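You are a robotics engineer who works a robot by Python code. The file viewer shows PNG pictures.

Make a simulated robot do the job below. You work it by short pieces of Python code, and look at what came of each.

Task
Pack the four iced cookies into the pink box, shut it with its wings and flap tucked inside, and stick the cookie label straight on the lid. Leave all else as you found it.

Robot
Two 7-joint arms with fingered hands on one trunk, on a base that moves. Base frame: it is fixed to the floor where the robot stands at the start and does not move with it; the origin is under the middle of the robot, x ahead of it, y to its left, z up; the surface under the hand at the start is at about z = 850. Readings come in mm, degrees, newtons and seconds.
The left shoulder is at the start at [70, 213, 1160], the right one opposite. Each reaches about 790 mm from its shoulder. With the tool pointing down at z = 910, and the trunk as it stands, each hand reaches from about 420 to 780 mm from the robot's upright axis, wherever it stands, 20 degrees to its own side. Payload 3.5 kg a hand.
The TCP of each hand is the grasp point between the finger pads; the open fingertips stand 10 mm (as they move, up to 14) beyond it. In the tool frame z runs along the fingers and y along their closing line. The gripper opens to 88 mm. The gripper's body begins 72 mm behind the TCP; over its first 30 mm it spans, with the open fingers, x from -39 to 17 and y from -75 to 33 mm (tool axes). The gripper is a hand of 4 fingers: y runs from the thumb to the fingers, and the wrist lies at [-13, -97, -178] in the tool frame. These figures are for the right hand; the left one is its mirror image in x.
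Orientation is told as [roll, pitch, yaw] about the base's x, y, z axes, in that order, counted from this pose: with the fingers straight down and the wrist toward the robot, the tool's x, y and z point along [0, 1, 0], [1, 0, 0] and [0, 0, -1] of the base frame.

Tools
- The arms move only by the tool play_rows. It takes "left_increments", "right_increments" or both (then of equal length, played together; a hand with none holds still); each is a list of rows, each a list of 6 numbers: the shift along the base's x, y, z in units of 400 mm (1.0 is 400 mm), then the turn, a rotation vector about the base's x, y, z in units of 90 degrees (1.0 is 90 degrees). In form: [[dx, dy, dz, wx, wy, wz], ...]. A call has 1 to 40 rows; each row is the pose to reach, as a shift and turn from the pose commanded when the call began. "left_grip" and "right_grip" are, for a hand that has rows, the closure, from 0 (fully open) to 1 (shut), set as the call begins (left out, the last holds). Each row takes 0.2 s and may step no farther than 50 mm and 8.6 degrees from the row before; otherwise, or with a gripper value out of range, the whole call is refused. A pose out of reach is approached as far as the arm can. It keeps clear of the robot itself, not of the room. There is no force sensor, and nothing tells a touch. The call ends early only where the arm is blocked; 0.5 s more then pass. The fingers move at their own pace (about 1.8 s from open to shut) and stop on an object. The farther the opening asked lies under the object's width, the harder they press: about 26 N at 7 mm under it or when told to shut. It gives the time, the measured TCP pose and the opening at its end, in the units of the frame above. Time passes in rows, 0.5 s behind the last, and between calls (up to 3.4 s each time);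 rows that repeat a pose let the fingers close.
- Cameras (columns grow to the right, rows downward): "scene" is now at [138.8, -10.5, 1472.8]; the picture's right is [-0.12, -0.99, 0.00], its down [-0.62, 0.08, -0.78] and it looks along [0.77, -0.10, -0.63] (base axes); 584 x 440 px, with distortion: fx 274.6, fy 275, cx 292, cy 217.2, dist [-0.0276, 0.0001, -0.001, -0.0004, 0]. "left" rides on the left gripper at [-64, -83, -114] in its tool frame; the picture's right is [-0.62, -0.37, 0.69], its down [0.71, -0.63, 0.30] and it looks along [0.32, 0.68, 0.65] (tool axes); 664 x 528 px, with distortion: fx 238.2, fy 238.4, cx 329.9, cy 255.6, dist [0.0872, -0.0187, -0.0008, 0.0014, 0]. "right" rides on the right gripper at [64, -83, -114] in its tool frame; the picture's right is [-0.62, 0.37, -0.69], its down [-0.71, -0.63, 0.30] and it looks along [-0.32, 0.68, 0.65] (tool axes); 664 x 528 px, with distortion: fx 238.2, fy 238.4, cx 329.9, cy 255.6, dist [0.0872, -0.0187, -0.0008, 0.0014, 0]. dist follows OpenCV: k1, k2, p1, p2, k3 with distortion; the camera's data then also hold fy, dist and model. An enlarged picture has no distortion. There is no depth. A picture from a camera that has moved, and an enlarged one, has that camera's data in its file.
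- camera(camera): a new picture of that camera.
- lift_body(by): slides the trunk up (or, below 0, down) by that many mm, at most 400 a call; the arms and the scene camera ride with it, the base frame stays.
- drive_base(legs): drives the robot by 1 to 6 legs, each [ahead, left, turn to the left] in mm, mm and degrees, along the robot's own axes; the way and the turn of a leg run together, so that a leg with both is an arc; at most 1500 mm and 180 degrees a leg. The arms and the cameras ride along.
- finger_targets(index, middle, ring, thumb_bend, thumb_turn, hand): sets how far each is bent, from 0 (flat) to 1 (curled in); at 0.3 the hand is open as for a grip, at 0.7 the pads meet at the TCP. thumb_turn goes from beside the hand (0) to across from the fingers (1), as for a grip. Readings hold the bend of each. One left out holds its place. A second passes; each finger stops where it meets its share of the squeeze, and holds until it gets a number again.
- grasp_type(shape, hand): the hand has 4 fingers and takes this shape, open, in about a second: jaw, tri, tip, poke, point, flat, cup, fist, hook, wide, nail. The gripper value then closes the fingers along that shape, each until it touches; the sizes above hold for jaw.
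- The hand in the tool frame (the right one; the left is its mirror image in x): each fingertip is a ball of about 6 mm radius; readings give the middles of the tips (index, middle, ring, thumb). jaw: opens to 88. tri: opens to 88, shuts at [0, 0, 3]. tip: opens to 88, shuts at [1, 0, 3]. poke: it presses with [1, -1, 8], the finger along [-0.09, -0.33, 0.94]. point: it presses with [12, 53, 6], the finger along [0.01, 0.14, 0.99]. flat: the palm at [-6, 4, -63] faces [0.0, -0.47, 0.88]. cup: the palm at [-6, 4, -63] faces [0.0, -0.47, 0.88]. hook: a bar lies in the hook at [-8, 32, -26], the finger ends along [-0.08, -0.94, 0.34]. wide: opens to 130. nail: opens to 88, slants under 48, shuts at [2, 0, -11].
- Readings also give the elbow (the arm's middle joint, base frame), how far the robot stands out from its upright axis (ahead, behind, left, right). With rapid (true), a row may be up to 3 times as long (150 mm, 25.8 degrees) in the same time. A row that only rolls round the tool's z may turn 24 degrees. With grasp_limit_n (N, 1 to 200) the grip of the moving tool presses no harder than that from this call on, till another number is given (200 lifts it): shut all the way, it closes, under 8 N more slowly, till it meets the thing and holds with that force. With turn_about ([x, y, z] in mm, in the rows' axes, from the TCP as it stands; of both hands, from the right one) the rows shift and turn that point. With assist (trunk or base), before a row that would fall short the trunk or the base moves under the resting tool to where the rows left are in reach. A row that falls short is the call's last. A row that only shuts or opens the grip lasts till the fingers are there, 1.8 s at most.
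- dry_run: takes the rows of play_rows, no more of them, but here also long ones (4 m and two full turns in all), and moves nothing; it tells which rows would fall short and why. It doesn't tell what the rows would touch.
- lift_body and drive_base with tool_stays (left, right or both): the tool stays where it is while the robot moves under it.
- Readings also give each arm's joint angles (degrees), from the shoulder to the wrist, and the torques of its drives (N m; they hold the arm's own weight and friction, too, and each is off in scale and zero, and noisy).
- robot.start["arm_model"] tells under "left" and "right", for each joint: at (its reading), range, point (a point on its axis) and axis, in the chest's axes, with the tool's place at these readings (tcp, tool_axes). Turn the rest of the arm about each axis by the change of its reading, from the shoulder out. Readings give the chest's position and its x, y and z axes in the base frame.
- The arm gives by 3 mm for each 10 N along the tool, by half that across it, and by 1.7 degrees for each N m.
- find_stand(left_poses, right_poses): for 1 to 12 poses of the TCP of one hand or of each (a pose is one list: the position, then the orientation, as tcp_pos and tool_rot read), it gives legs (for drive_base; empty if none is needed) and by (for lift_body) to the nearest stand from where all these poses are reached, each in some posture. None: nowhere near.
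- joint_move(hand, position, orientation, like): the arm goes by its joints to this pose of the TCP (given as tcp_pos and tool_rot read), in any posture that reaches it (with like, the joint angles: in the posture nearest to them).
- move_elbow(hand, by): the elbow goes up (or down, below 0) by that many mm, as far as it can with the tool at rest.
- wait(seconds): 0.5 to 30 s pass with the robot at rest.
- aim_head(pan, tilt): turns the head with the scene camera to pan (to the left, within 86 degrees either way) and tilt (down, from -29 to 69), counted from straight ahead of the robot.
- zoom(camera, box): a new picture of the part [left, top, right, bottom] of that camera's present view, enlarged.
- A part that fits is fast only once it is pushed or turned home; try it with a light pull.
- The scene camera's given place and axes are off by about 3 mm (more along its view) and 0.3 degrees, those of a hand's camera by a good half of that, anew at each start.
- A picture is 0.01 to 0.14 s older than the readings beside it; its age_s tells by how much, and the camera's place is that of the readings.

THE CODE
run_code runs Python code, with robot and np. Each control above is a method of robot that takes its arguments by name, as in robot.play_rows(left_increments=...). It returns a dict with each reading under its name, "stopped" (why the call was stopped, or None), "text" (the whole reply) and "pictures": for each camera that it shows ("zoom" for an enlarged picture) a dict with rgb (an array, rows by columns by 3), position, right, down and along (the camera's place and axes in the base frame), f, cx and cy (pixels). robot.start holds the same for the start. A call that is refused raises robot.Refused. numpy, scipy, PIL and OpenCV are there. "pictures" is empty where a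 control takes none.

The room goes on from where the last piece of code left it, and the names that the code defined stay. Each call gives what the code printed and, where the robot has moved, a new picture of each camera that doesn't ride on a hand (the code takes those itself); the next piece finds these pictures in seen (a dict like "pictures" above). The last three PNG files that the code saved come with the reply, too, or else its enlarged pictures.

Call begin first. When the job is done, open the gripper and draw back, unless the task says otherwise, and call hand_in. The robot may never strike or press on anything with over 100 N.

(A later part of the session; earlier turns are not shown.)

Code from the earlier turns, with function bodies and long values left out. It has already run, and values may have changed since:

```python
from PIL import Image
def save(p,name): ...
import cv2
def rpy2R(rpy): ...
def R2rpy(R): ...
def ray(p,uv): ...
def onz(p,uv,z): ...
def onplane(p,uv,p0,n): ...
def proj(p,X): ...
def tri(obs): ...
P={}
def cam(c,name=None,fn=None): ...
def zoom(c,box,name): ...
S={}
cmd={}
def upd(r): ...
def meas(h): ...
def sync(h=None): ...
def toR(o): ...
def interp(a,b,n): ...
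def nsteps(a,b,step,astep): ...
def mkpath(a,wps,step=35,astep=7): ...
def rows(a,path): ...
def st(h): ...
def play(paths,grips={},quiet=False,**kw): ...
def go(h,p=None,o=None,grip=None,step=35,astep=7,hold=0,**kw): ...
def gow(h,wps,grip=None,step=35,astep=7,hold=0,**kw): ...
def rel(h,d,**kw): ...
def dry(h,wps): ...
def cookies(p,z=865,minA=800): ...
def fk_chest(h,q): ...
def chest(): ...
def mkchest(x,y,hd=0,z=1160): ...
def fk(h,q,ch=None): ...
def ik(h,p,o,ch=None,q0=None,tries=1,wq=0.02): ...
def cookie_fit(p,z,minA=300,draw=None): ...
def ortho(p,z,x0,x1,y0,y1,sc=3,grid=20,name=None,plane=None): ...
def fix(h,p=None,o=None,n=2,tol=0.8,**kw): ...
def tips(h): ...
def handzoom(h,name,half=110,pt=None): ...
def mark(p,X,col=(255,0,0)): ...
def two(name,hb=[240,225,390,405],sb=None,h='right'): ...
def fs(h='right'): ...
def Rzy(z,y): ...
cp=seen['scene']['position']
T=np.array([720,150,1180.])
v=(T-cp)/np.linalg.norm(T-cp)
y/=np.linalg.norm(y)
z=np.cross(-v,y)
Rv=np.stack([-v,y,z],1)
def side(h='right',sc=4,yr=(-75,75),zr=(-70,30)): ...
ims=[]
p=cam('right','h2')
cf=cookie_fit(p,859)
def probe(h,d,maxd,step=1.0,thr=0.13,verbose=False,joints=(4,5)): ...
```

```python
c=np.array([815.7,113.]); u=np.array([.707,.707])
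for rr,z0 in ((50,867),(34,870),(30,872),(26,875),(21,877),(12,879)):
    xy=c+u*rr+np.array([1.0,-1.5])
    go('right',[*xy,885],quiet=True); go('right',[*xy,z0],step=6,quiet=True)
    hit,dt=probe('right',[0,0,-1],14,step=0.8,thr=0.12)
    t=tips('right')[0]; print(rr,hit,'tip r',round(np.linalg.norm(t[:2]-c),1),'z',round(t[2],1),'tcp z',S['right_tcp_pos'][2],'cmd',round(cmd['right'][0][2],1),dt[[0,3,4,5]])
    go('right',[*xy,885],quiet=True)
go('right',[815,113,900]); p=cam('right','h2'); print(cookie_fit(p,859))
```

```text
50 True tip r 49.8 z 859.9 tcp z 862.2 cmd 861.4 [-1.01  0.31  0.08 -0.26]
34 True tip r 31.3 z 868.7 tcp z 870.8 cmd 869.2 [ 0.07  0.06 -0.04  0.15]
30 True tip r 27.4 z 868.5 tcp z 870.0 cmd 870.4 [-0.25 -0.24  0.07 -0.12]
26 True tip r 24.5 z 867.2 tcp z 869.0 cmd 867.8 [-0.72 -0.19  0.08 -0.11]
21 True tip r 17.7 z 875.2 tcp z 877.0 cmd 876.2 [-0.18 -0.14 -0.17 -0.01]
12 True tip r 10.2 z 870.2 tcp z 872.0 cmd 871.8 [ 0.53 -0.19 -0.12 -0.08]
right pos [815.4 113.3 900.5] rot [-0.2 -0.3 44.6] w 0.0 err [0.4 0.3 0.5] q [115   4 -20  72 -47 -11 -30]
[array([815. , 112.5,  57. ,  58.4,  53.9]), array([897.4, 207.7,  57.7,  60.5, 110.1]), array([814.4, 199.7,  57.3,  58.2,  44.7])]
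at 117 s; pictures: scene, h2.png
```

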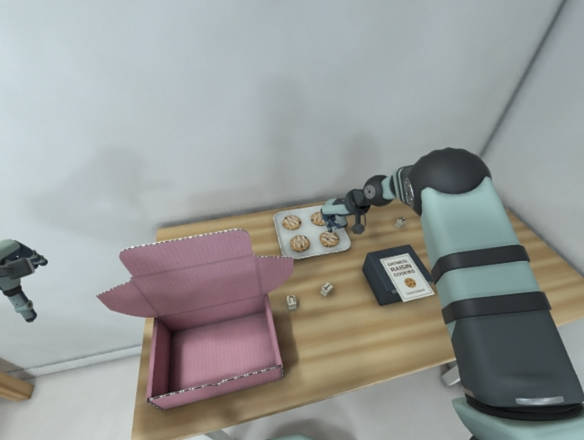

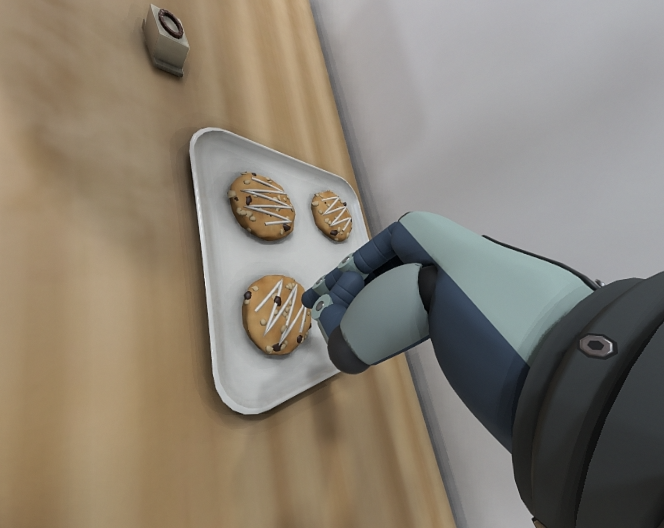

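```python
def jac(h,q=None):
    q=np.array(S[h+'_joint angles'] if q is None else q,float); p0=fk(h,q)[0]; J=np.zeros((3,7))
    for i in range(7):
        dq=q.copy(); dq[i]+=0.1; J[:,i]=(fk(h,dq)[0]-p0)/np.radians(0.1)/1000
    return J
SIG=np.array([.35,.4,.2,.2,.08,.07,.05])
def force(h,t0,d=None):
    dt=np.array(S[h+'_joint torques'])-t0; J=jac(h)
    if d is None: return np.linalg.lstsq(J.T/SIG[:,None],-dt/SIG,rcond=None)[0]
    a=(J.T@np.array(d,float))/SIG; return float(a@(dt/SIG)/(a@a))   # force the arm exerts along d
def probe(h,d,maxd,step=1.0,thr=2.0,verbose=False):
    d=np.array(d,float); d/=np.linalg.norm(d)
    t0=np.array(S[h+'_joint torques']); p0=cmd[h][0].copy(); s=0; log=[]
    while s<maxd-1e-6:
        s=min(maxd,s+step)
        if not go(h,p0+d*s,quiet=True): return True,log
        f=force(h,t0,d); log.append((round(s,1),round(S[h+'_tcp_pos'][2],1),round(f,1)))
        if verbose: print(log[-1])
        if f>thr: return True,log
    return False,log
c=np.array([815.3,112.8])
for rr,z0 in ((50,866),(33,869),(29,871),(25,873),(20,874),(10,876)):
    xy=c+u*(rr+2.5)+np.array([1.0,-1.5])
    go('right',[*xy,885],quiet=True); go('right',[*xy,z0],step=6,quiet=True)
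    hit,log=probe('right',[0,0,-1],12,step=0.8,thr=1.8)
    t=tips('right')[0]; print(rr,hit,'tip r',round(np.linalg.norm(t[:2]-c),1),'z',round(t[2],1),'tcp z',S['right_tcp_pos'][2],log[-4:])
    go('right',[*xy,885],quiet=True)
go('right',[815,113,900]); p=cam('right','h2'); print(cookie_fit(p,859))
```

```text
50 True tip r 50.6 z 860.5 tcp z 862.0 [(3.2, 862.3, -0.1), (4.0, 862.2, 0.2), (4.8, 861.8, 0.9), (5.6, 862.0, 1.9)]
33 True tip r 35.6 z 859.4 tcp z 861.7 [(5.6, 865.3, 0.3), (6.4, 863.4, 0.7), (7.2, 861.3, 0.9), (8.0, 861.7, 2.8)]
29 True tip r 33.4 z 861.0 tcp z 864.2 [(7.2, 864.7, 0.8), (8.0, 864.4, 1.0), (8.8, 864.4, 1.3), (9.6, 864.2, 2.6)]
25 True tip r 25.3 z 862.9 tcp z 865.1 [(6.4, 867.3, 0.1), (7.2, 866.8, 0.7), (8.0, 866.5, 1.2), (8.8, 865.1, 1.9)]
20 True tip r 21.5 z 864.3 tcp z 866.4 [(6.4, 869.9, 0.1), (7.2, 867.1, 0.6), (8.0, 866.9, 1.0), (8.8, 866.4, 2.0)]
10 True tip r 12.9 z 870.5 tcp z 872.4 [(3.2, 873.6, 0.1), (4.0, 873.3, -0.3), (4.8, 871.7, 0.6), (5.6, 872.4, 1.9)]
right pos [815.1 114.2 900.1] rot [-0.2 -0.3 44.6] w 0.0 err [0.1 1.2 0.1] q [115   3 -22  72 -48 -10 -29]
[array([812.7, 109.1,  57.5,  58.5,  90.3]), array([899.2, 208. ,  57.2,  63.3, 125.8]), array([815.6, 200. ,  57.7,  58.6,  22.1])]
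at 161 s; pictures: scene, h2.png
```

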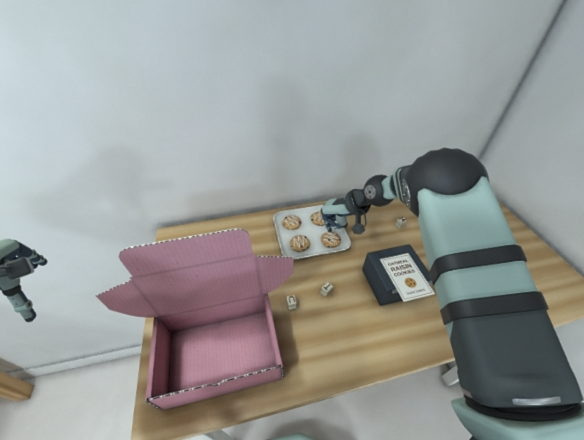

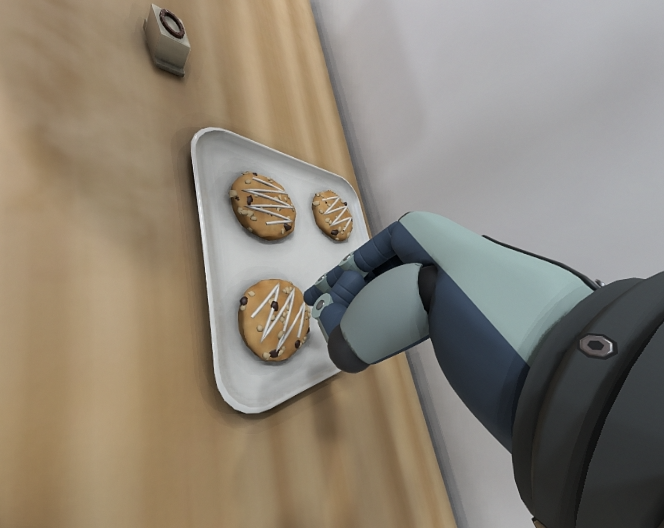

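```python
go('right',[812.7,109.5,905],quiet=True)
upd(robot.grasp_type(shape='nail',hand='right'))
go('right',grip=0.30,hold=4); fs()
go('right',[812.7,109.5,880]); fix('right',o=[0,0,45])
p=cam('right','h2'); print(cookie_fit(p,858)); fs(); print(tips('right'))
two('m1')
```

```text
right pos [813.5 109.  904.1] rot [-0.2 -0.3 44.6] w 62.1 err [ 0.8 -0.5 -0.9] q [116   4 -22  72 -49 -11 -30]
w 62.1 [813.5, 109.0, 904.1] [[0.5, 37.3, -2.4], [-6.7, -2.7, -38.5], [-21.3, -6.7, -46.1], [1.0, -36.8, -2.4]] [14.33, -0.69, -1.23, -3.67, -0.5, 0.3, 0.09]
right pos [812.7 109.9 880.8] rot [-0.2 -0.3 44.6] w 62.1 err [0.  0.4 0.8] q [112   4 -21  71 -48  -9 -31]
right pos [811.7 109.4 881.3] rot [-0.2 -0.2 45.1] w 62.1 err [-1.  -0.1  1.3] q [112   4 -22  71 -48  -9 -31]
[array([813.5, 108.3,  57.8,  60.1,  74.4]), array([901. , 208.4,  58.4,  64.4, 126.1]), array([816.2, 199.9,  59. ,  59.4,  95.5])]
w 62.1 [811.7, 109.4, 881.3] [[0.5, 37.3, -2.4], [-6.7, -2.7, -38.5], [-21.3, -6.7, -46.1], [1.0, -36.8, -2.4]] [14.79, -0.27, -1.42, -3.9, -0.58, 0.22, 0.11]
[[837.66 136.17 883.83]
 [814.35 102.76 919.81]
 [821.83  89.62 927.45]
 [785.    84.04 883.57]]
at 166 s; pictures: scene, h2.png, m1.png
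```

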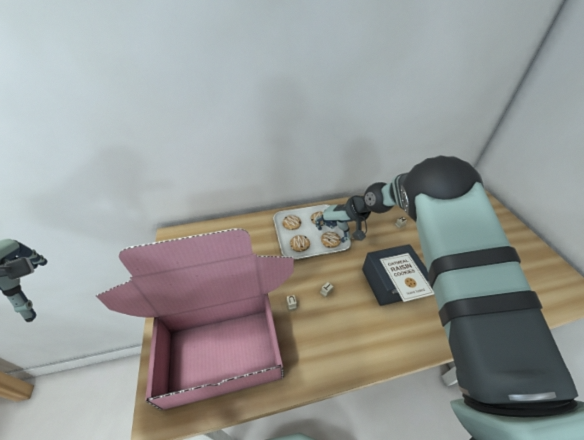

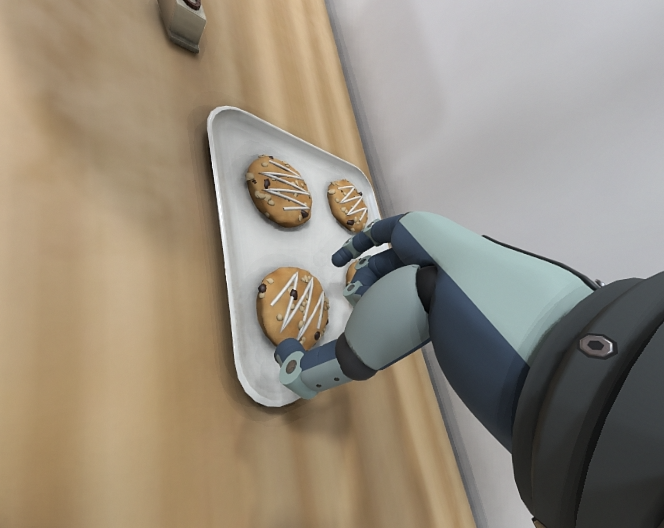

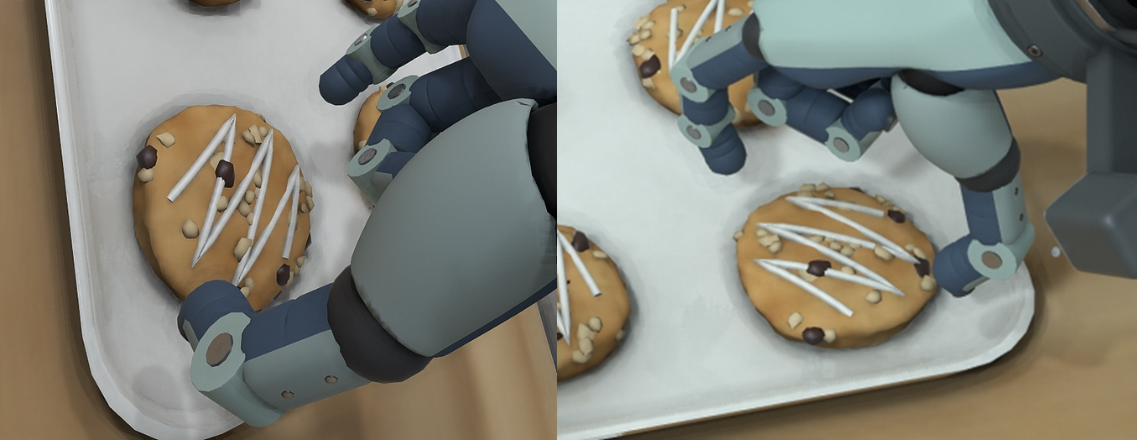

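```python
go('right',[814,109.5,863],step=6); t0=np.array(S['right_joint torques'])
hit,log=probe('right',[0,0,-1],12,step=1,thr=3); print(log); fs()
two('m1')
p0,R=cmd['right']; path=[(p0+[0,0,-dz],R) for dz in (1.5,3,4,4,4,4)]
play({'right':path},{'right':0.46},grasp_limit_n=6); fs(); print(force('right',t0,[0,0,-1]))
two('m2')
```

```text
right pos [814.1 108.5 863.6] rot [-0.1 -0.2 45.1] w 62.1 err [ 0.1 -1.   0.6] q [110   4 -21  68 -47  -9 -31]
[(1, 863.2, -0.1), (2, 861.3, -0.3), (3, 859.6, -0.8), (4, 860.3, 0.1), (5, 859.9, -0.4), (6, 860.5, 0.5), (7, 858.4, 2.2), (8, 858.1, 4.2)]
w 61.3 [814.2, 110.0, 858.1] [[-0.2, 35.6, -2.8], [-6.7, -2.7, -38.5], [-21.3, -6.7, -46.1], [-0.5, -37.2, -3.4]] [11.91, -0.17, -1.07, -2.66, -0.26, -0.08, 0.07]
right pos [814.2 109.8 853. ] rot [-0.2 -0.2 45.1] w 49.0 err [0.2 0.3 2. ] q [108   5 -20  68 -47  -8 -31]
w 49.0 [814.2, 109.8, 853.0] [[0.9, 27.9, -10.3], [-7.2, -3.0, -46.0], [-21.3, -6.0, -51.0], [0.1, -30.6, -10.1]] [13.95, -0.06, -1.25, -3.19, -0.38, 0.21, 0.07]
1.2155993043491258
at 173 s; pictures: scene, m1.png, m2.png
```

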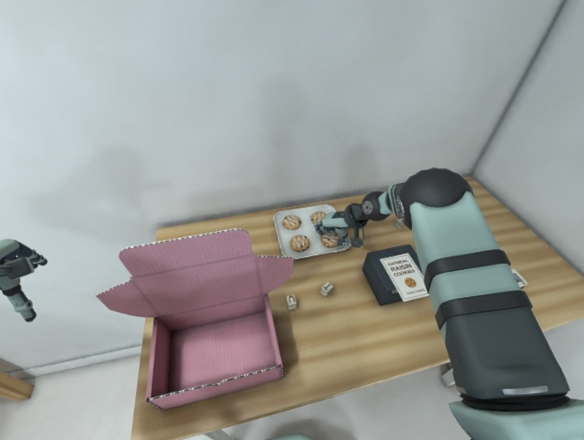

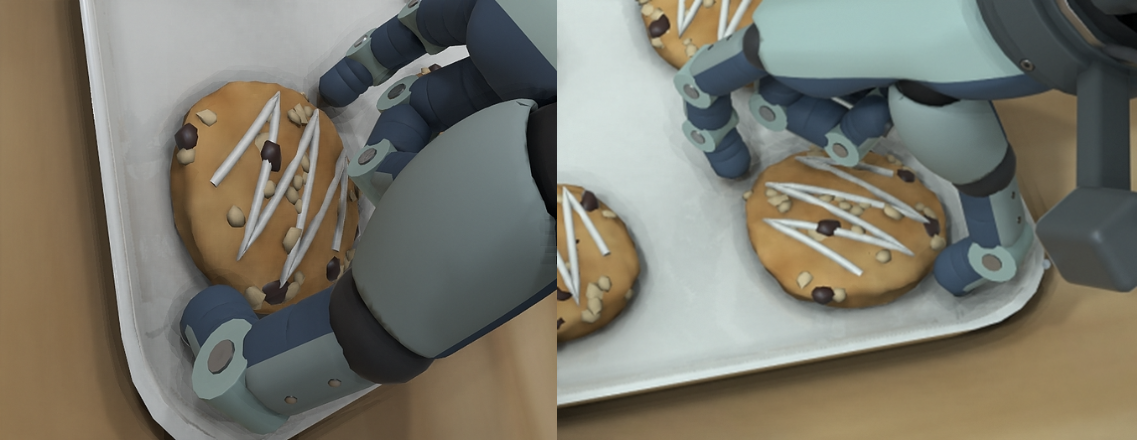

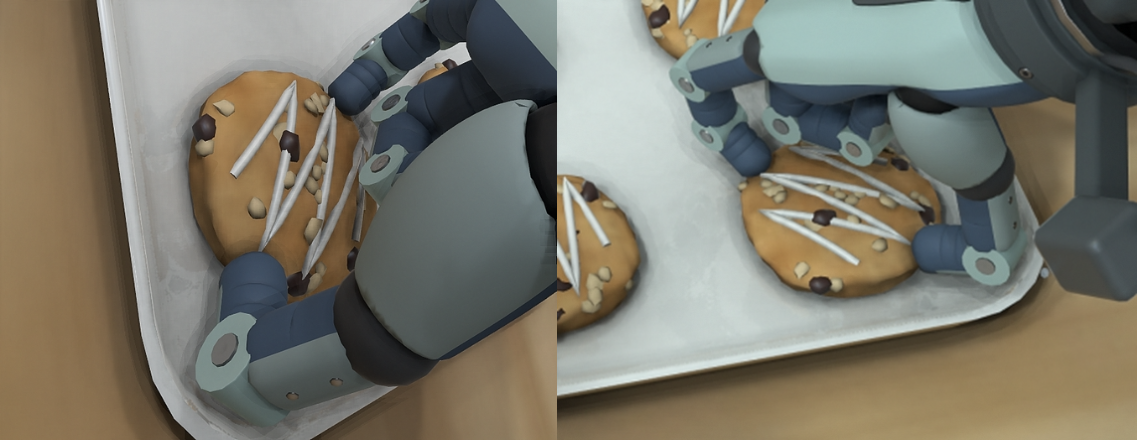

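```python
rel('right',[0,0,14],step=2); fs()
two('m1')
```

```text
right pos [814.  109.6 865.6] rot [-0.2 -0.2 45.1] w 45.0 err [0.  0.1 0.6] q [110   4 -21  69 -47  -9 -31]
w 45.0 [814.0, 109.6, 865.6] [[0.4, 28.0, -11.6], [-7.7, -2.9, -41.4], [-20.9, -5.8, -47.0], [-0.3, -29.5, -11.2]] [15.13, 0.0, -1.31, -3.41, -0.65, 0.25, 0.03]
at 174 s; pictures: scene, m1.png
```

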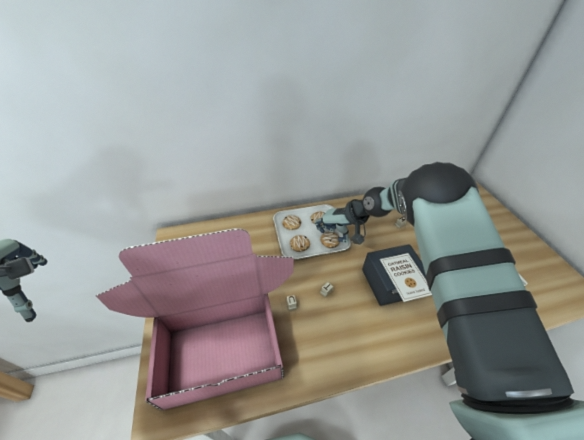

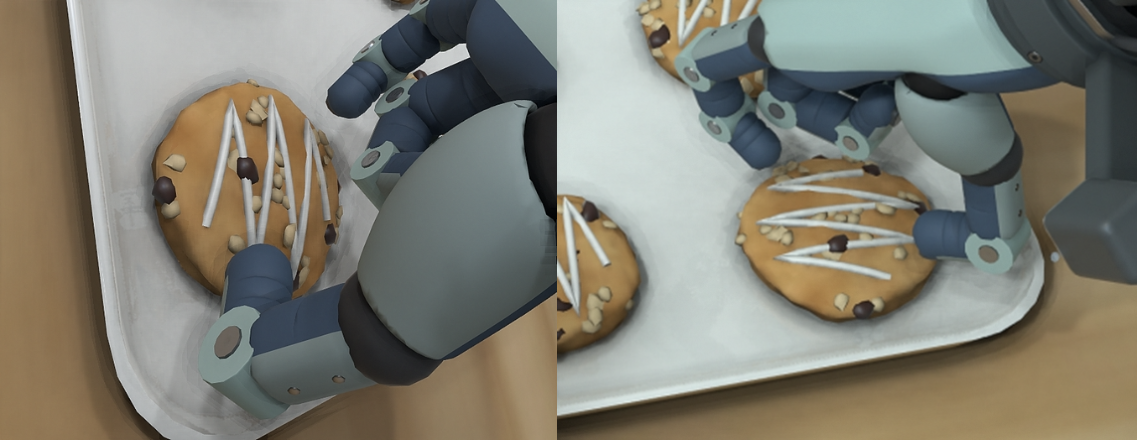

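```python
def findcookie(near,h='right',z=858):
    p=cam(h,'hc'); cf=cookie_fit(p,z)
    cf=sorted(cf,key=lambda c:np.linalg.norm(c[:2]-np.array(near))); print(cf[:1]); return cf[0][:2]
go('right',grip=0.27,hold=3,quiet=True); go('right',[813,109.5,890],quiet=True)
c=findcookie([813,109])
go('right',[*c,861.5],step=6); fs()
go('right',[826,122,861.5],step=2)
go('right',[824,120,862],step=2,quiet=True)
go('right',[824,120,890],step=8,quiet=True)
c=findcookie([826,122])
go('right',grip=0.37,hold=3); fs()
```

```text
[array([811.9, 109. ,  56.6,  59.7,  89. ])]
right pos [813.4 109.8 862.2] rot [-0.1 -0.2 45.1] w 63.7 err [1.5 0.8 0.7] q [110   4 -21  69 -47  -8 -32]
w 63.7 [813.4, 109.8, 862.2] [[-0.1, 38.0, -0.6], [-7.3, -3.4, -40.4], [-21.3, -5.7, -45.6], [-0.2, -38.8, -1.8]] [15.07, -0.22, -1.38, -3.62, -0.49, 0.37, 0.03]
right pos [825.2 121.5 862.5] rot [-0.1 -0.1 45.1] w 63.7 err [-0.8 -0.5  1. ] q [108   4 -19  65 -46 -10 -29]
[array([815.4, 114.9,  56.5,  59.3,  88.5])]
right pos [824.  121.6 891.2] rot [-0.2 -0.2 45.1] w 55.2 err [0.  1.6 1.2] q [112   4 -20  68 -47 -12 -28]
w 55.2 [824.0, 121.6, 891.2] [[-0.5, 33.3, -5.2], [-7.1, -3.3, -38.9], [-21.3, -5.7, -45.6], [-0.2, -34.0, -6.7]] [14.78, -0.49, -1.23, -3.71, -0.5, 0.3, 0.06]
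at 184 s; pictures: scene, hc.png
```

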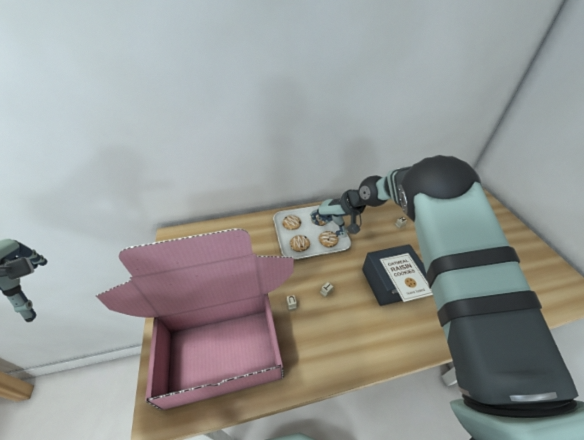

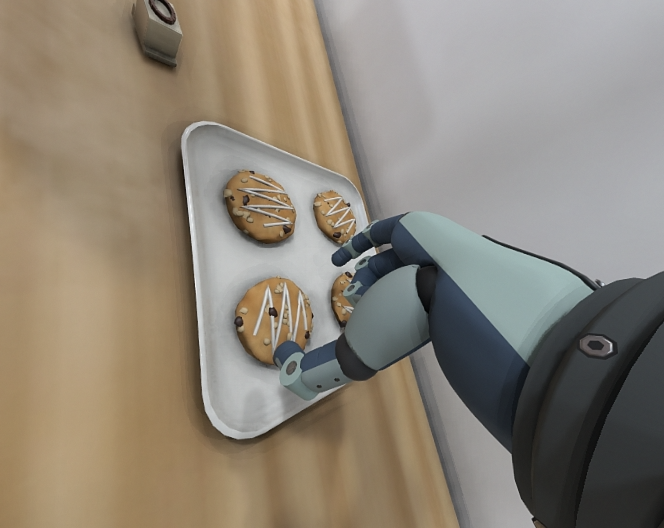

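```python
go('right',[*c,875],step=10,quiet=True); fix('right')
go('right',[*c,859],step=4); t0=np.array(S['right_joint torques'])
hit,log=probe('right',[0,0,-1],10,step=1,thr=1.2); print(log); fs()
z=cmd['right'][0][2]
go('right',[825,122,z+1],step=2); fs()
go('right',[824,121,z+1],step=2,quiet=True)
hit,log=probe('right',[0,0,-1],6,step=1,thr=5); print(log, force('right',t0,[0,0,-1])); fs()
two('m1')
p0,R=cmd['right']; path=[(p0+[0,0,-dz],R) for dz in (2,3,3,3,3,3)]
play({'right':path},{'right':0.5},grasp_limit_n=6); fs(); print(force('right',t0,[0,0,-1]))
two('m2')
```

```text
right pos [816.7 114.3 875.5] rot [ 0.3  0.2 45.2] w 55.1 err [ 1.3 -0.6  0.5] q [111   4 -20  69 -47 -11 -30]
right pos [814.7 113.6 859.1] rot [ 0.3  0.2 45.2] w 55.1 err [-0.7 -1.3  0.1] q [109   4 -20  68 -47 -10 -30]
[(1, 858.6, 0.4), (2, 859.0, 0.4), (3, 856.8, 0.6), (4, 856.7, 0.6), (5, 856.2, 1.0), (6, 855.4, 1.9)]
w 55.3 [815.3, 114.0, 855.4] [[1.0, 33.4, -7.3], [-7.1, -3.6, -39.8], [-21.0, -6.4, -46.4], [0.3, -34.6, -6.8]] [13.84, 0.05, -1.19, -3.47, -0.41, 0.19, 0.0]
right pos [824.3 121.1 854.9] rot [ 0.3  0.1 45.1] w 55.7 err [-0.7 -0.9  0.9] q [107   4 -18  63 -46 -11 -29]
w 55.7 [824.3, 121.1, 854.9] [[0.0, 34.6, -6.0], [-7.1, -3.6, -39.8], [-21.0, -6.4, -46.4], [0.3, -34.6, -6.8]] [14.41, 0.0, -0.95, -3.53, -0.34, 0.23, 0.09]
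[(1, 854.6, 0.6), (2, 854.9, 1.5), (3, 854.5, 3.7), (4, 854.7, 3.6), (5, 854.8, 5.9)] 6.427236175842508
w 55.6 [824.3, 120.4, 854.8] [[0.4, 33.6, -6.3], [-7.1, -3.6, -39.8], [-21.0, -6.4, -46.4], [-0.4, -33.9, -6.7]] [10.89, -0.33, -0.85, -2.46, 0.09, -0.06, 0.03]
right pos [824.8 121.1 850.6] rot [ 0.3  0.2 45.2] w 48.9 err [0.8 0.1 4.6] q [106   4 -18  63 -45 -11 -29]
w 48.9 [824.8, 121.1, 850.6] [[-0.3, 29.7, -9.0], [-6.7, -2.2, -45.1], [-21.4, -5.9, -51.2], [-0.7, -31.2, -9.6]] [11.45, -0.65, -1.22, -2.24, -0.12, -0.07, 0.02]
5.970778647240253
at 196 s; pictures: scene, m1.png, m2.png
```

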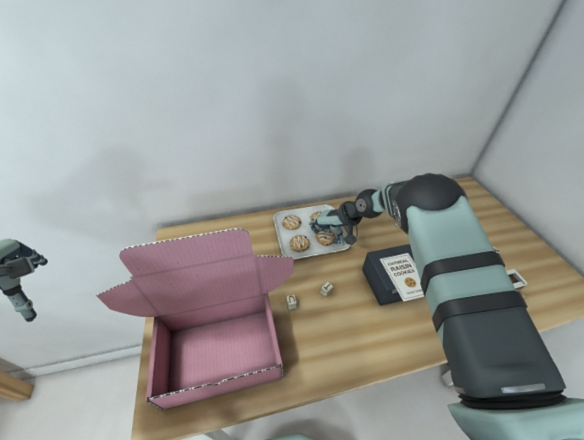

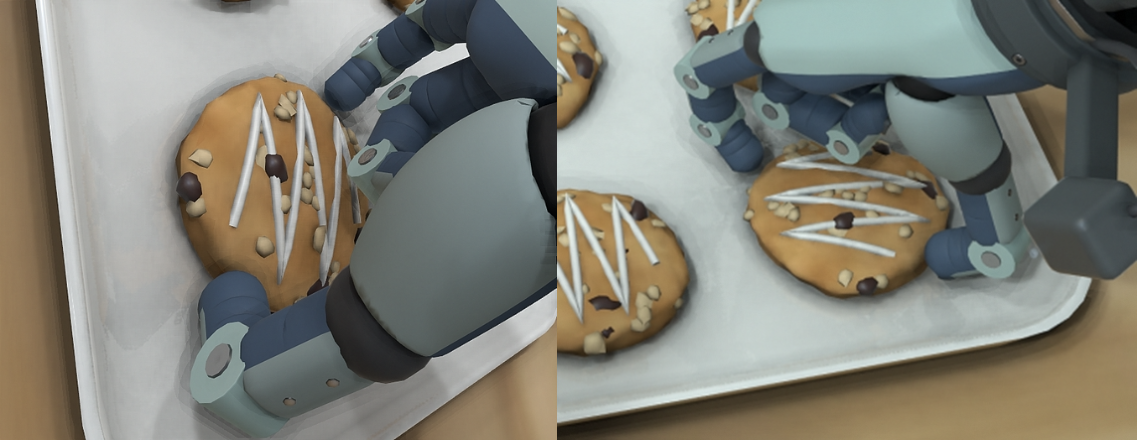

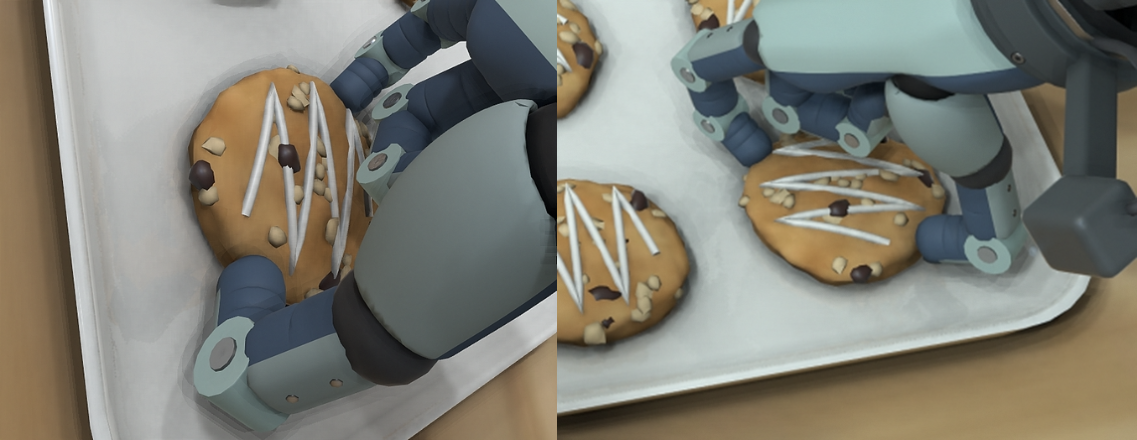

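```python
rel('right',[0,0,8],step=1.5); fs()
two('m1')
rel('right',[0,0,10],step=2); fs()
two('m2')
```

```text
right pos [823.6 120.4 854.9] rot [ 0.2  0.3 45. ] w 49.2 err [-0.4 -0.6  0.9] q [107   4 -19  64 -46 -11 -29]
w 49.2 [823.6, 120.4, 854.9] [[-0.3, 29.7, -9.0], [-7.5, -2.7, -47.8], [-21.2, -3.8, -53.9], [1.5, -30.9, -9.8]] [15.51, 0.04, -0.93, -3.65, -0.56, 0.29, 0.1]
right pos [823.8 119.4 864.5] rot [ 0.2  0.3 45. ] w 49.2 err [-0.2 -1.6  0.5] q [109   4 -19  65 -46 -11 -29]
w 49.2 [823.8, 119.4, 864.5] [[-0.3, 29.7, -9.0], [-6.9, -2.2, -48.7], [-21.4, -3.9, -54.5], [0.0, -31.3, -10.0]] [15.13, -0.75, -1.13, -3.61, -0.55, 0.26, 0.09]
at 199 s; pictures: scene, m1.png, m2.png
```

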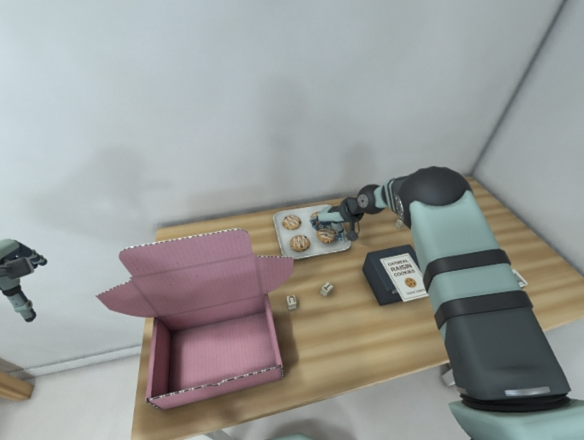

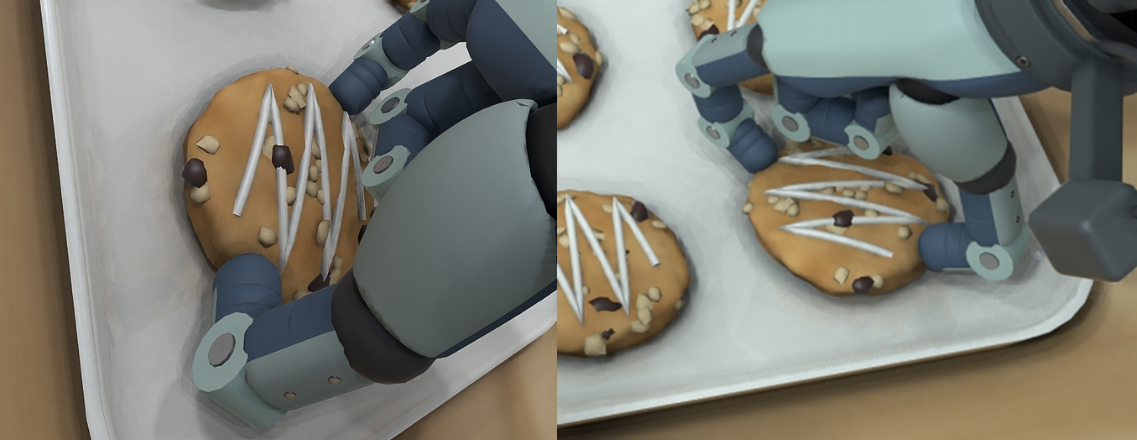

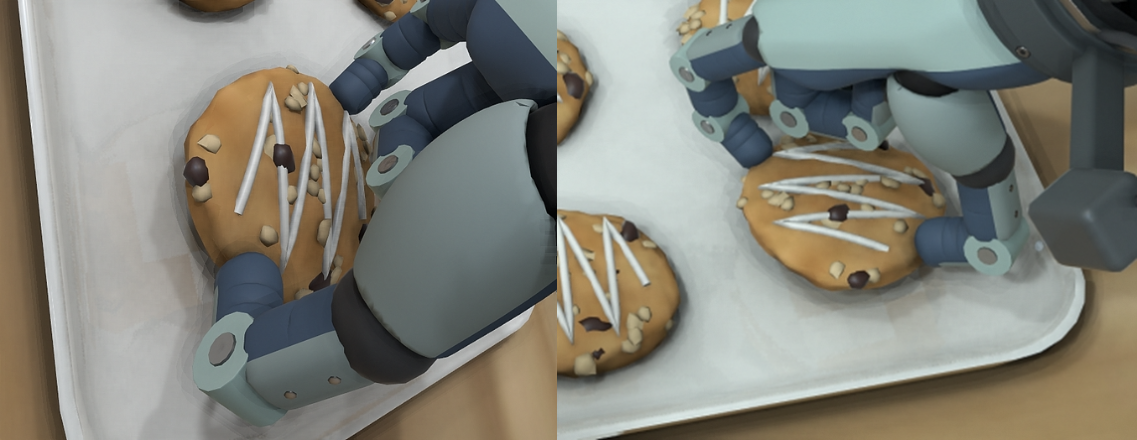

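```python
b1,b2=P['b1'],P['b2']
for n,a,b in [('flapL',(175,38),(152,69)),('flapR',(400,31),(397,28)),('lidL',(160,113),(165,129)),('lidR',(414,103),(423,79)),('FL',(157,364),(194,383)),('FR',(438,351),(476,308)),('BL',(172,231),(214,210)),('BR',(412,222),(447,160)),('inBL',(192,283),(249,243)),('inBR',(399,274),(443,196)),('wL',(85,143),(92,166)),('wR',(490,129),(500,87)),('notch',(298,365),(340,349))]:
    print(n,tri([(b1,a),(b2,b)]))
BC=np.array([552,420.,0]); BY=3.6
def bx(u,v,z):
    a=np.radians(BY); return np.array([BC[0]+u*np.cos(a)-v*np.sin(a),BC[1]+u*np.sin(a)+v*np.cos(a),z])
wps=[([824,120,965],[0,0,45]),([620,140,965],[0,0,65]),([540,220,965],[0,0,75]),(bx(-5,30,965),[0,0,75])]
dry('right',wps+[(bx(33,40,855),[0,0,75])])
```

```text
flapL (array([ 621.82,  511.07, 1144.67]), [0.6, 0.6])
flapR (array([ 637.36,  337.95, 1140.21]), [1.9, 1.9])
lidL (array([ 623.47,  532.93, 1070.24]), [0.4, 0.4])
lidR (array([ 634.9 ,  322.56, 1073.38]), [0.4, 0.4])
FL (array([474.5 , 533.61, 927.68]), [0.2, 0.2])
FR (array([489.7 , 301.37, 926.72]), [0.1, 0.1])
BL (array([622.63, 542.9 , 927.37]), [0.3, 0.3])
BR (array([638.81, 310.55, 924.4 ]), [0.5, 0.5])
inBL (array([617.81, 531.49, 853.62]), [0.0, 0.0])
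inBR (array([636.45, 318.84, 848.31]), [0.9, 0.9])
wL (array([ 617.82,  599.88, 1041.84]), [0.4, 0.4])
wR (array([ 634.91,  254.67, 1045.78]), [0.6, 0.6])
notch (array([479.98, 418.87, 919.95]), [1.0, 1.0])
every row is in reach
right fingertips at the last pose, as now bent (base frame): [[590.0, 490.0, 866.0], [588.0, 458.0, 905.0], [601.0, 452.0, 911.0], [574.0, 431.0, 866.0]]
at 199 s; pictures: scene
```

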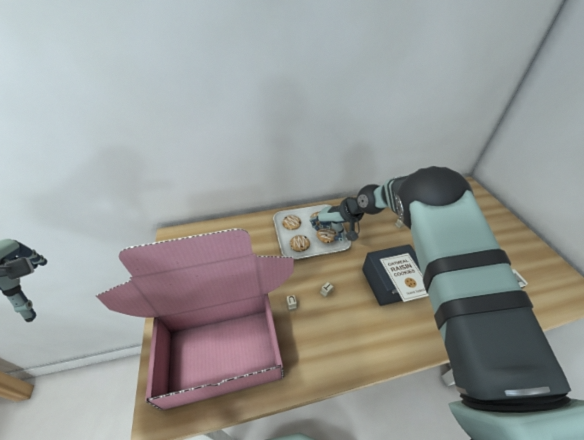

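```python
assert gow('right',wps[:1],step=8,astep=2); fs()
assert gow('right',wps[1:],step=12,astep=2); fs()
p=cam('right','h3'); two('m1')
```

```text
right pos [824.9 119.2 964.8] rot [ 0.2  0.3 45. ] w 49.2 err [ 0.9 -0.8 -0.2] q [122   4 -20  69 -49 -19 -25]
w 49.2 [824.9, 119.2, 964.8] [[-0.3, 29.7, -9.0], [-6.9, -2.2, -48.7], [-21.4, -3.9, -54.5], [0.0, -31.3, -10.0]] [14.7, -0.38, -0.82, -4.37, -0.51, 0.23, 0.14]
right pos [544.4 448.6 966.6] rot [ 0.2  0.3 74.7] w 49.0 err [-0.7 -1.   1.6] q [145 -12  41 117  -7   2 -36]
w 49.0 [544.4, 448.6, 966.6] [[-0.3, 29.7, -9.0], [-6.9, -2.2, -48.7], [-20.5, -3.9, -54.4], [1.1, -31.5, -9.6]] [7.98, 5.22, 1.44, -3.1, -0.65, 0.35, 0.11]
at 213 s; pictures: scene, h3.png, m1.png
```

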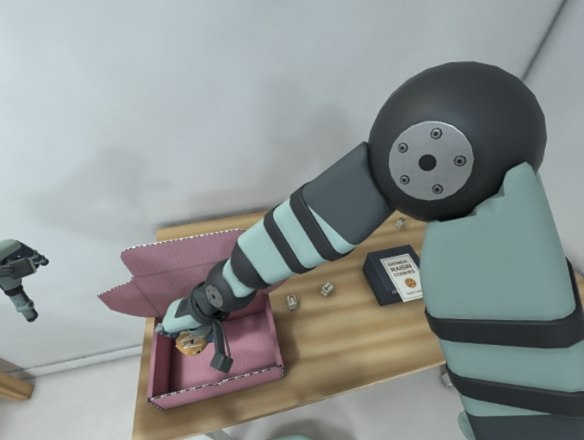

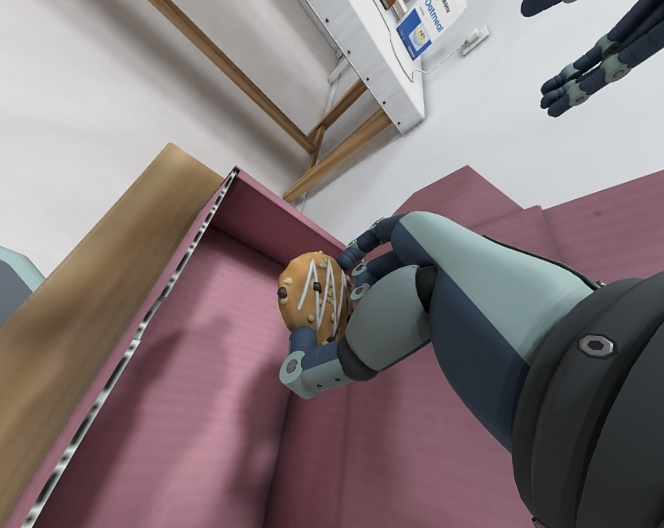

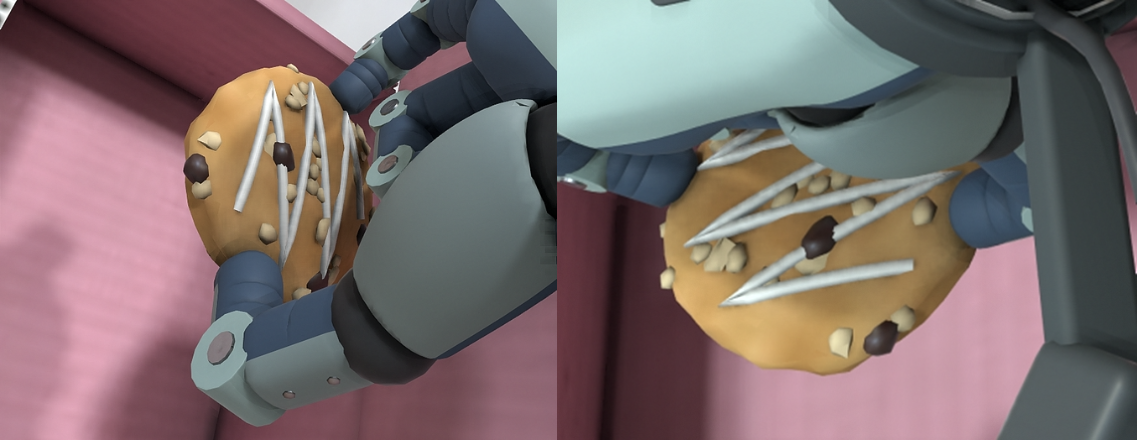

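```python
p=P['h3']; print(onz(p,(236,167),927), onz(p,(135,340),922), onz(p,(30,515),927), onz(p,(211,226),853))
BC=np.array([555,421.,0]); BY=3.7
assert go('right',bx(10,38,900),[0,0,75],step=8); t0=np.array(S['right_joint torques'])
assert go('right',bx(30,38,868),[0,0,72],step=5); print(force('right',t0)); 
p=cam('right','h3'); zoom('scene',[85,215,305,425],'b3')
```

```text
[466.35 533.34 927.  ] [475.31 403.06 922.  ] [478.41 345.44 927.  ] [480.39 520.73 853.  ]
right pos [561.  459.6 900.8] rot [ 0.2  0.3 74.7] w 49.0 err [-1.5  0.   0.8] q [129 -13  41 111  -1   7 -44]
right pos [582.3 459.5 868.6] rot [ 0.3  0.3 71.8] w 49.0 err [-0.2 -1.4  0.6] q [121 -12  40 106   2   8 -47]
[ 0.53  0.34 -1.26]
at 217 s; pictures: scene, h3.png, b3.png
```

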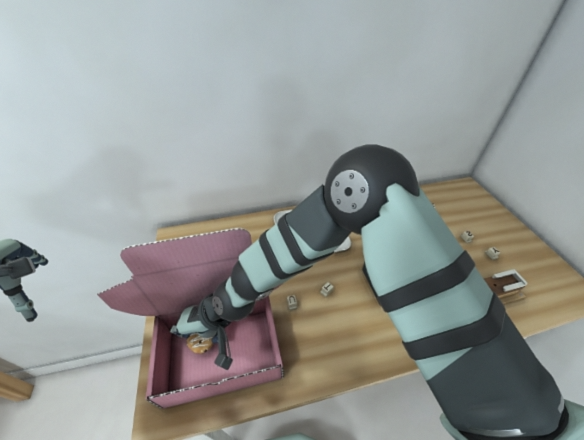

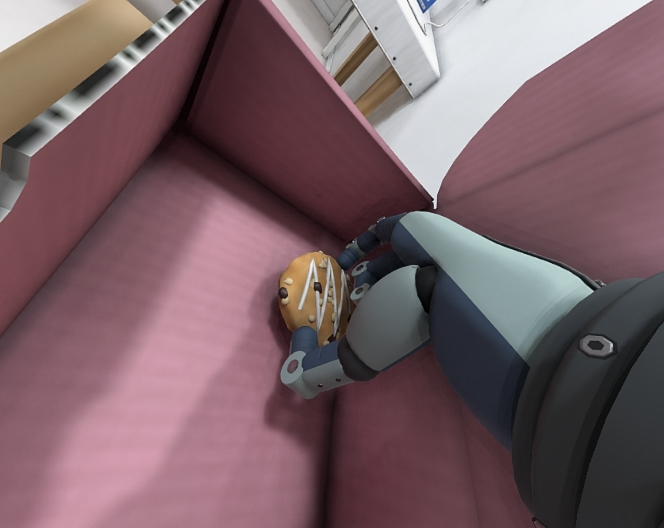

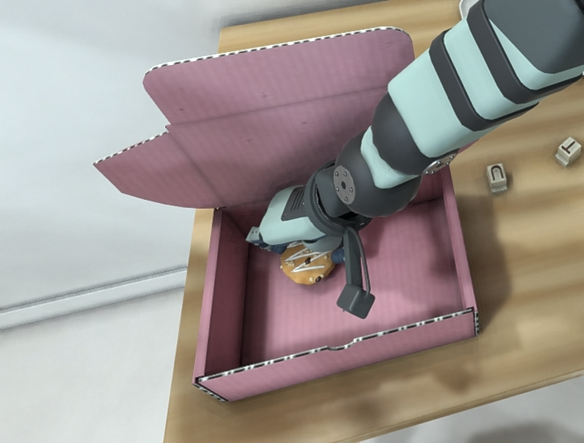

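```python
def tobox(X):
    a=np.radians(BY); d=np.array(X)[...,:2]-BC[:2]; return np.round(np.stack([d[...,0]*np.cos(a)+d[...,1]*np.sin(a),-d[...,0]*np.sin(a)+d[...,1]*np.cos(a)],-1),1)
p=P['h3']; print([tobox(onz(p,q,853)) for q in [(183,128),(330,440),(325,520),(340,246),(0,335)]])
assert go('right',bx(33,38,858),step=3)
hit,log=probe('right',[0,0,-1],12,step=1,thr=1.0); print(log); fs()
p0,R=cmd['right']; path=[(p0+[0,0,dz],R) for dz in (2,4,6,7,7)]
play({'right':path},{'right':0.30}); fs()
two('m1')
rel('right',[0,0,30],step=6)
go('right',bx(0,20,965),[0,0,75],step=15)
p=cam('right','h3'); print(cookie_fit(p,858))
```

```text
[array([-74.3, 109. ]), array([ 67.5, -35.8]), array([ 68.8, -67.4]), array([58.6, 99.1]), array([-79.7,  -9.4])]
right pos [586.1 459.8 859. ] rot [ 0.3  0.3 71.8] w 49.0 err [ 0.6 -1.3  1. ] q [119 -13  39 104   1   8 -48]
[(1, 858.8, 0.0), (2, 856.8, -0.6), (3, 856.0, -0.1), (4, 856.7, -0.3), (5, 855.4, -0.3), (6, 853.7, -0.3), (7, 852.8, -0.3), (8, 852.8, -0.6), (9, 852.5, 0.6), (10, 850.9, 2.2)]
w 49.0 [585.9, 459.7, 850.9] [[-0.3, 29.7, -9.0], [-6.9, -2.2, -48.7], [-20.5, -3.9, -54.4], [-0.3, -30.1, -9.2]] [9.82, 2.41, 2.68, -1.5, -0.56, 0.11, 0.05]
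right pos [586.3 461.7 857.9] rot [ 0.4  0.2 71.8] w 61.9 err [0.8 0.6 2.9] q [118 -12  40 104   3   8 -49]
w 61.9 [586.3, 461.7, 857.9] [[0.4, 36.1, -1.8], [-7.8, -3.3, -39.9], [-21.1, -5.4, -46.4], [-0.1, -36.0, -3.1]] [9.75, 3.27, 1.59, -1.35, 0.03, -0.17, 0.02]
right pos [585.3 459.2 886.1] rot [ 0.3  0.2 71.8] w 61.8 err [-0.2 -1.9  1.1] q [122 -10  42 106   4   6 -47]
right pos [552.8 439.3 967.8] rot [ 0.1  0.3 74.7] w 61.8 err [-0.9 -1.7  2.8] q [137  -3  48 117   5   0 -43]
[array([583.3, 460.5,  56.8,  58.8, 107.4])]
at 227 s; pictures: scene, m1.png, h3.png
```

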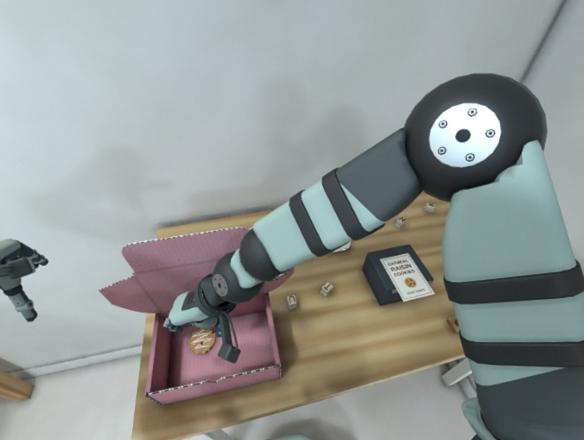

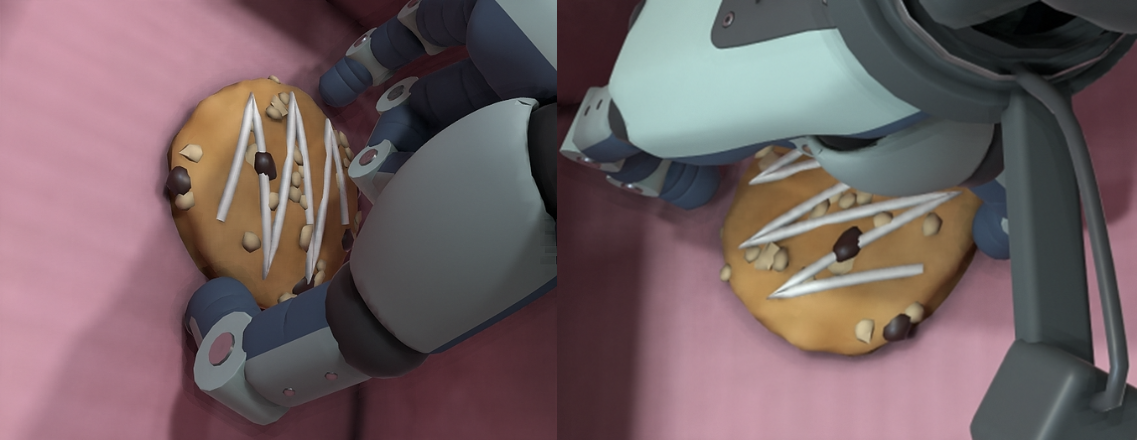

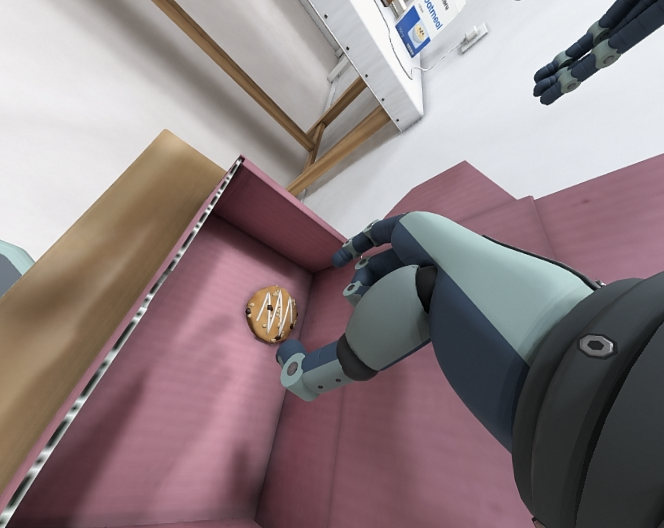

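```python
assert gow('right',[([540,220,975],[0,0,75]),([620,140,975],[0,0,65]),([790,180,930],[0,0,50])],step=25,astep=4)
zoom('scene',[85,215,305,425],'b3')
def pick(near,yaw):
    go('right',[*near,895],[0,0,yaw],grip=0.37,step=15,hold=2,quiet=True)
    c=findcookie(near)
    go('right',[*c,872],step=10,quiet=True); fix('right',[*c,872],[0,0,yaw])
    assert go('right',[*c,858.5],step=4,quiet=True); t0=np.array(S['right_joint torques'])
    hit,log=probe('right',[0,0,-1],12,step=1.2,thr=5); print(log); fs()
    assert hit and S['right_tcp_pos'][2]<857
    p0,R=cmd['right']; path=[(p0+[0,0,-dz],R) for dz in (2,3,3,3,3,3)]
    play({'right':path},{'right':0.5},grasp_limit_n=6); fs(); print(force('right',t0,[0,0,-1]))
    rel('right',[0,0,8],step=1.5,quiet=True); rel('right',[0,0,10],step=2); fs()
    two('m1')
pick([815,200],50)
```

```text
right pos [789.5 179.2 930. ] rot [ 0.4  0.5 49.9] w 61.8 err [-0.5 -0.8  0. ] q [122  24  27  86   4 -20 -63]
[array([815.4, 199.5,  58.2,  59.3,  59.6])]
right pos [815.4 200.1 871.6] rot [-0.2  0.2 49.9] w 55.9 err [ 0.   0.6 -0.4] q [110  19  28  75   0 -19 -63]
[(1.2, 858.5, 0.1), (2.4, 857.7, 0.2), (3.6, 855.2, 0.7), (4.8, 855.0, 2.7), (6.0, 855.0, 4.7), (7.2, 854.9, 6.0)]
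w 55.4 [815.0, 199.6, 854.9] [[-0.2, 32.5, -6.6], [-7.1, -3.1, -39.5], [-21.5, -6.4, -46.1], [-0.2, -34.6, -7.3]] [11.28, 0.17, 1.64, -2.45, -0.07, 0.11, -0.01]
right pos [815.3 200.5 849.8] rot [-0.3  0.2 49.9] w 49.0 err [-0.1  1.   1.5] q [107  18  28  72  -1 -18 -64]
w 49.0 [815.3, 200.5, 849.8] [[0.6, 30.7, -10.5], [-6.4, -3.0, -46.6], [-21.1, -5.0, -51.5], [-0.3, -30.6, -10.2]] [12.36, -0.17, 2.11, -2.22, -0.25, -0.01, 0.04]
4.791095891490772
right pos [814.3 199.5 866.8] rot [-0.2  0.3 49.9] w 49.0 err [-1.1  0.   0.5] q [109  18  28  75   0 -18 -63]
w 49.0 [814.3, 199.5, 866.8] [[-0.3, 29.7, -10.3], [-6.8, -1.4, -49.3], [-21.7, -3.8, -55.2], [-0.3, -29.9, -9.9]] [14.63, -0.73, 3.52, -2.91, -0.78, 0.07, 0.1]
at 244 s; pictures: scene, b3.png, hc.png, m1.png
```

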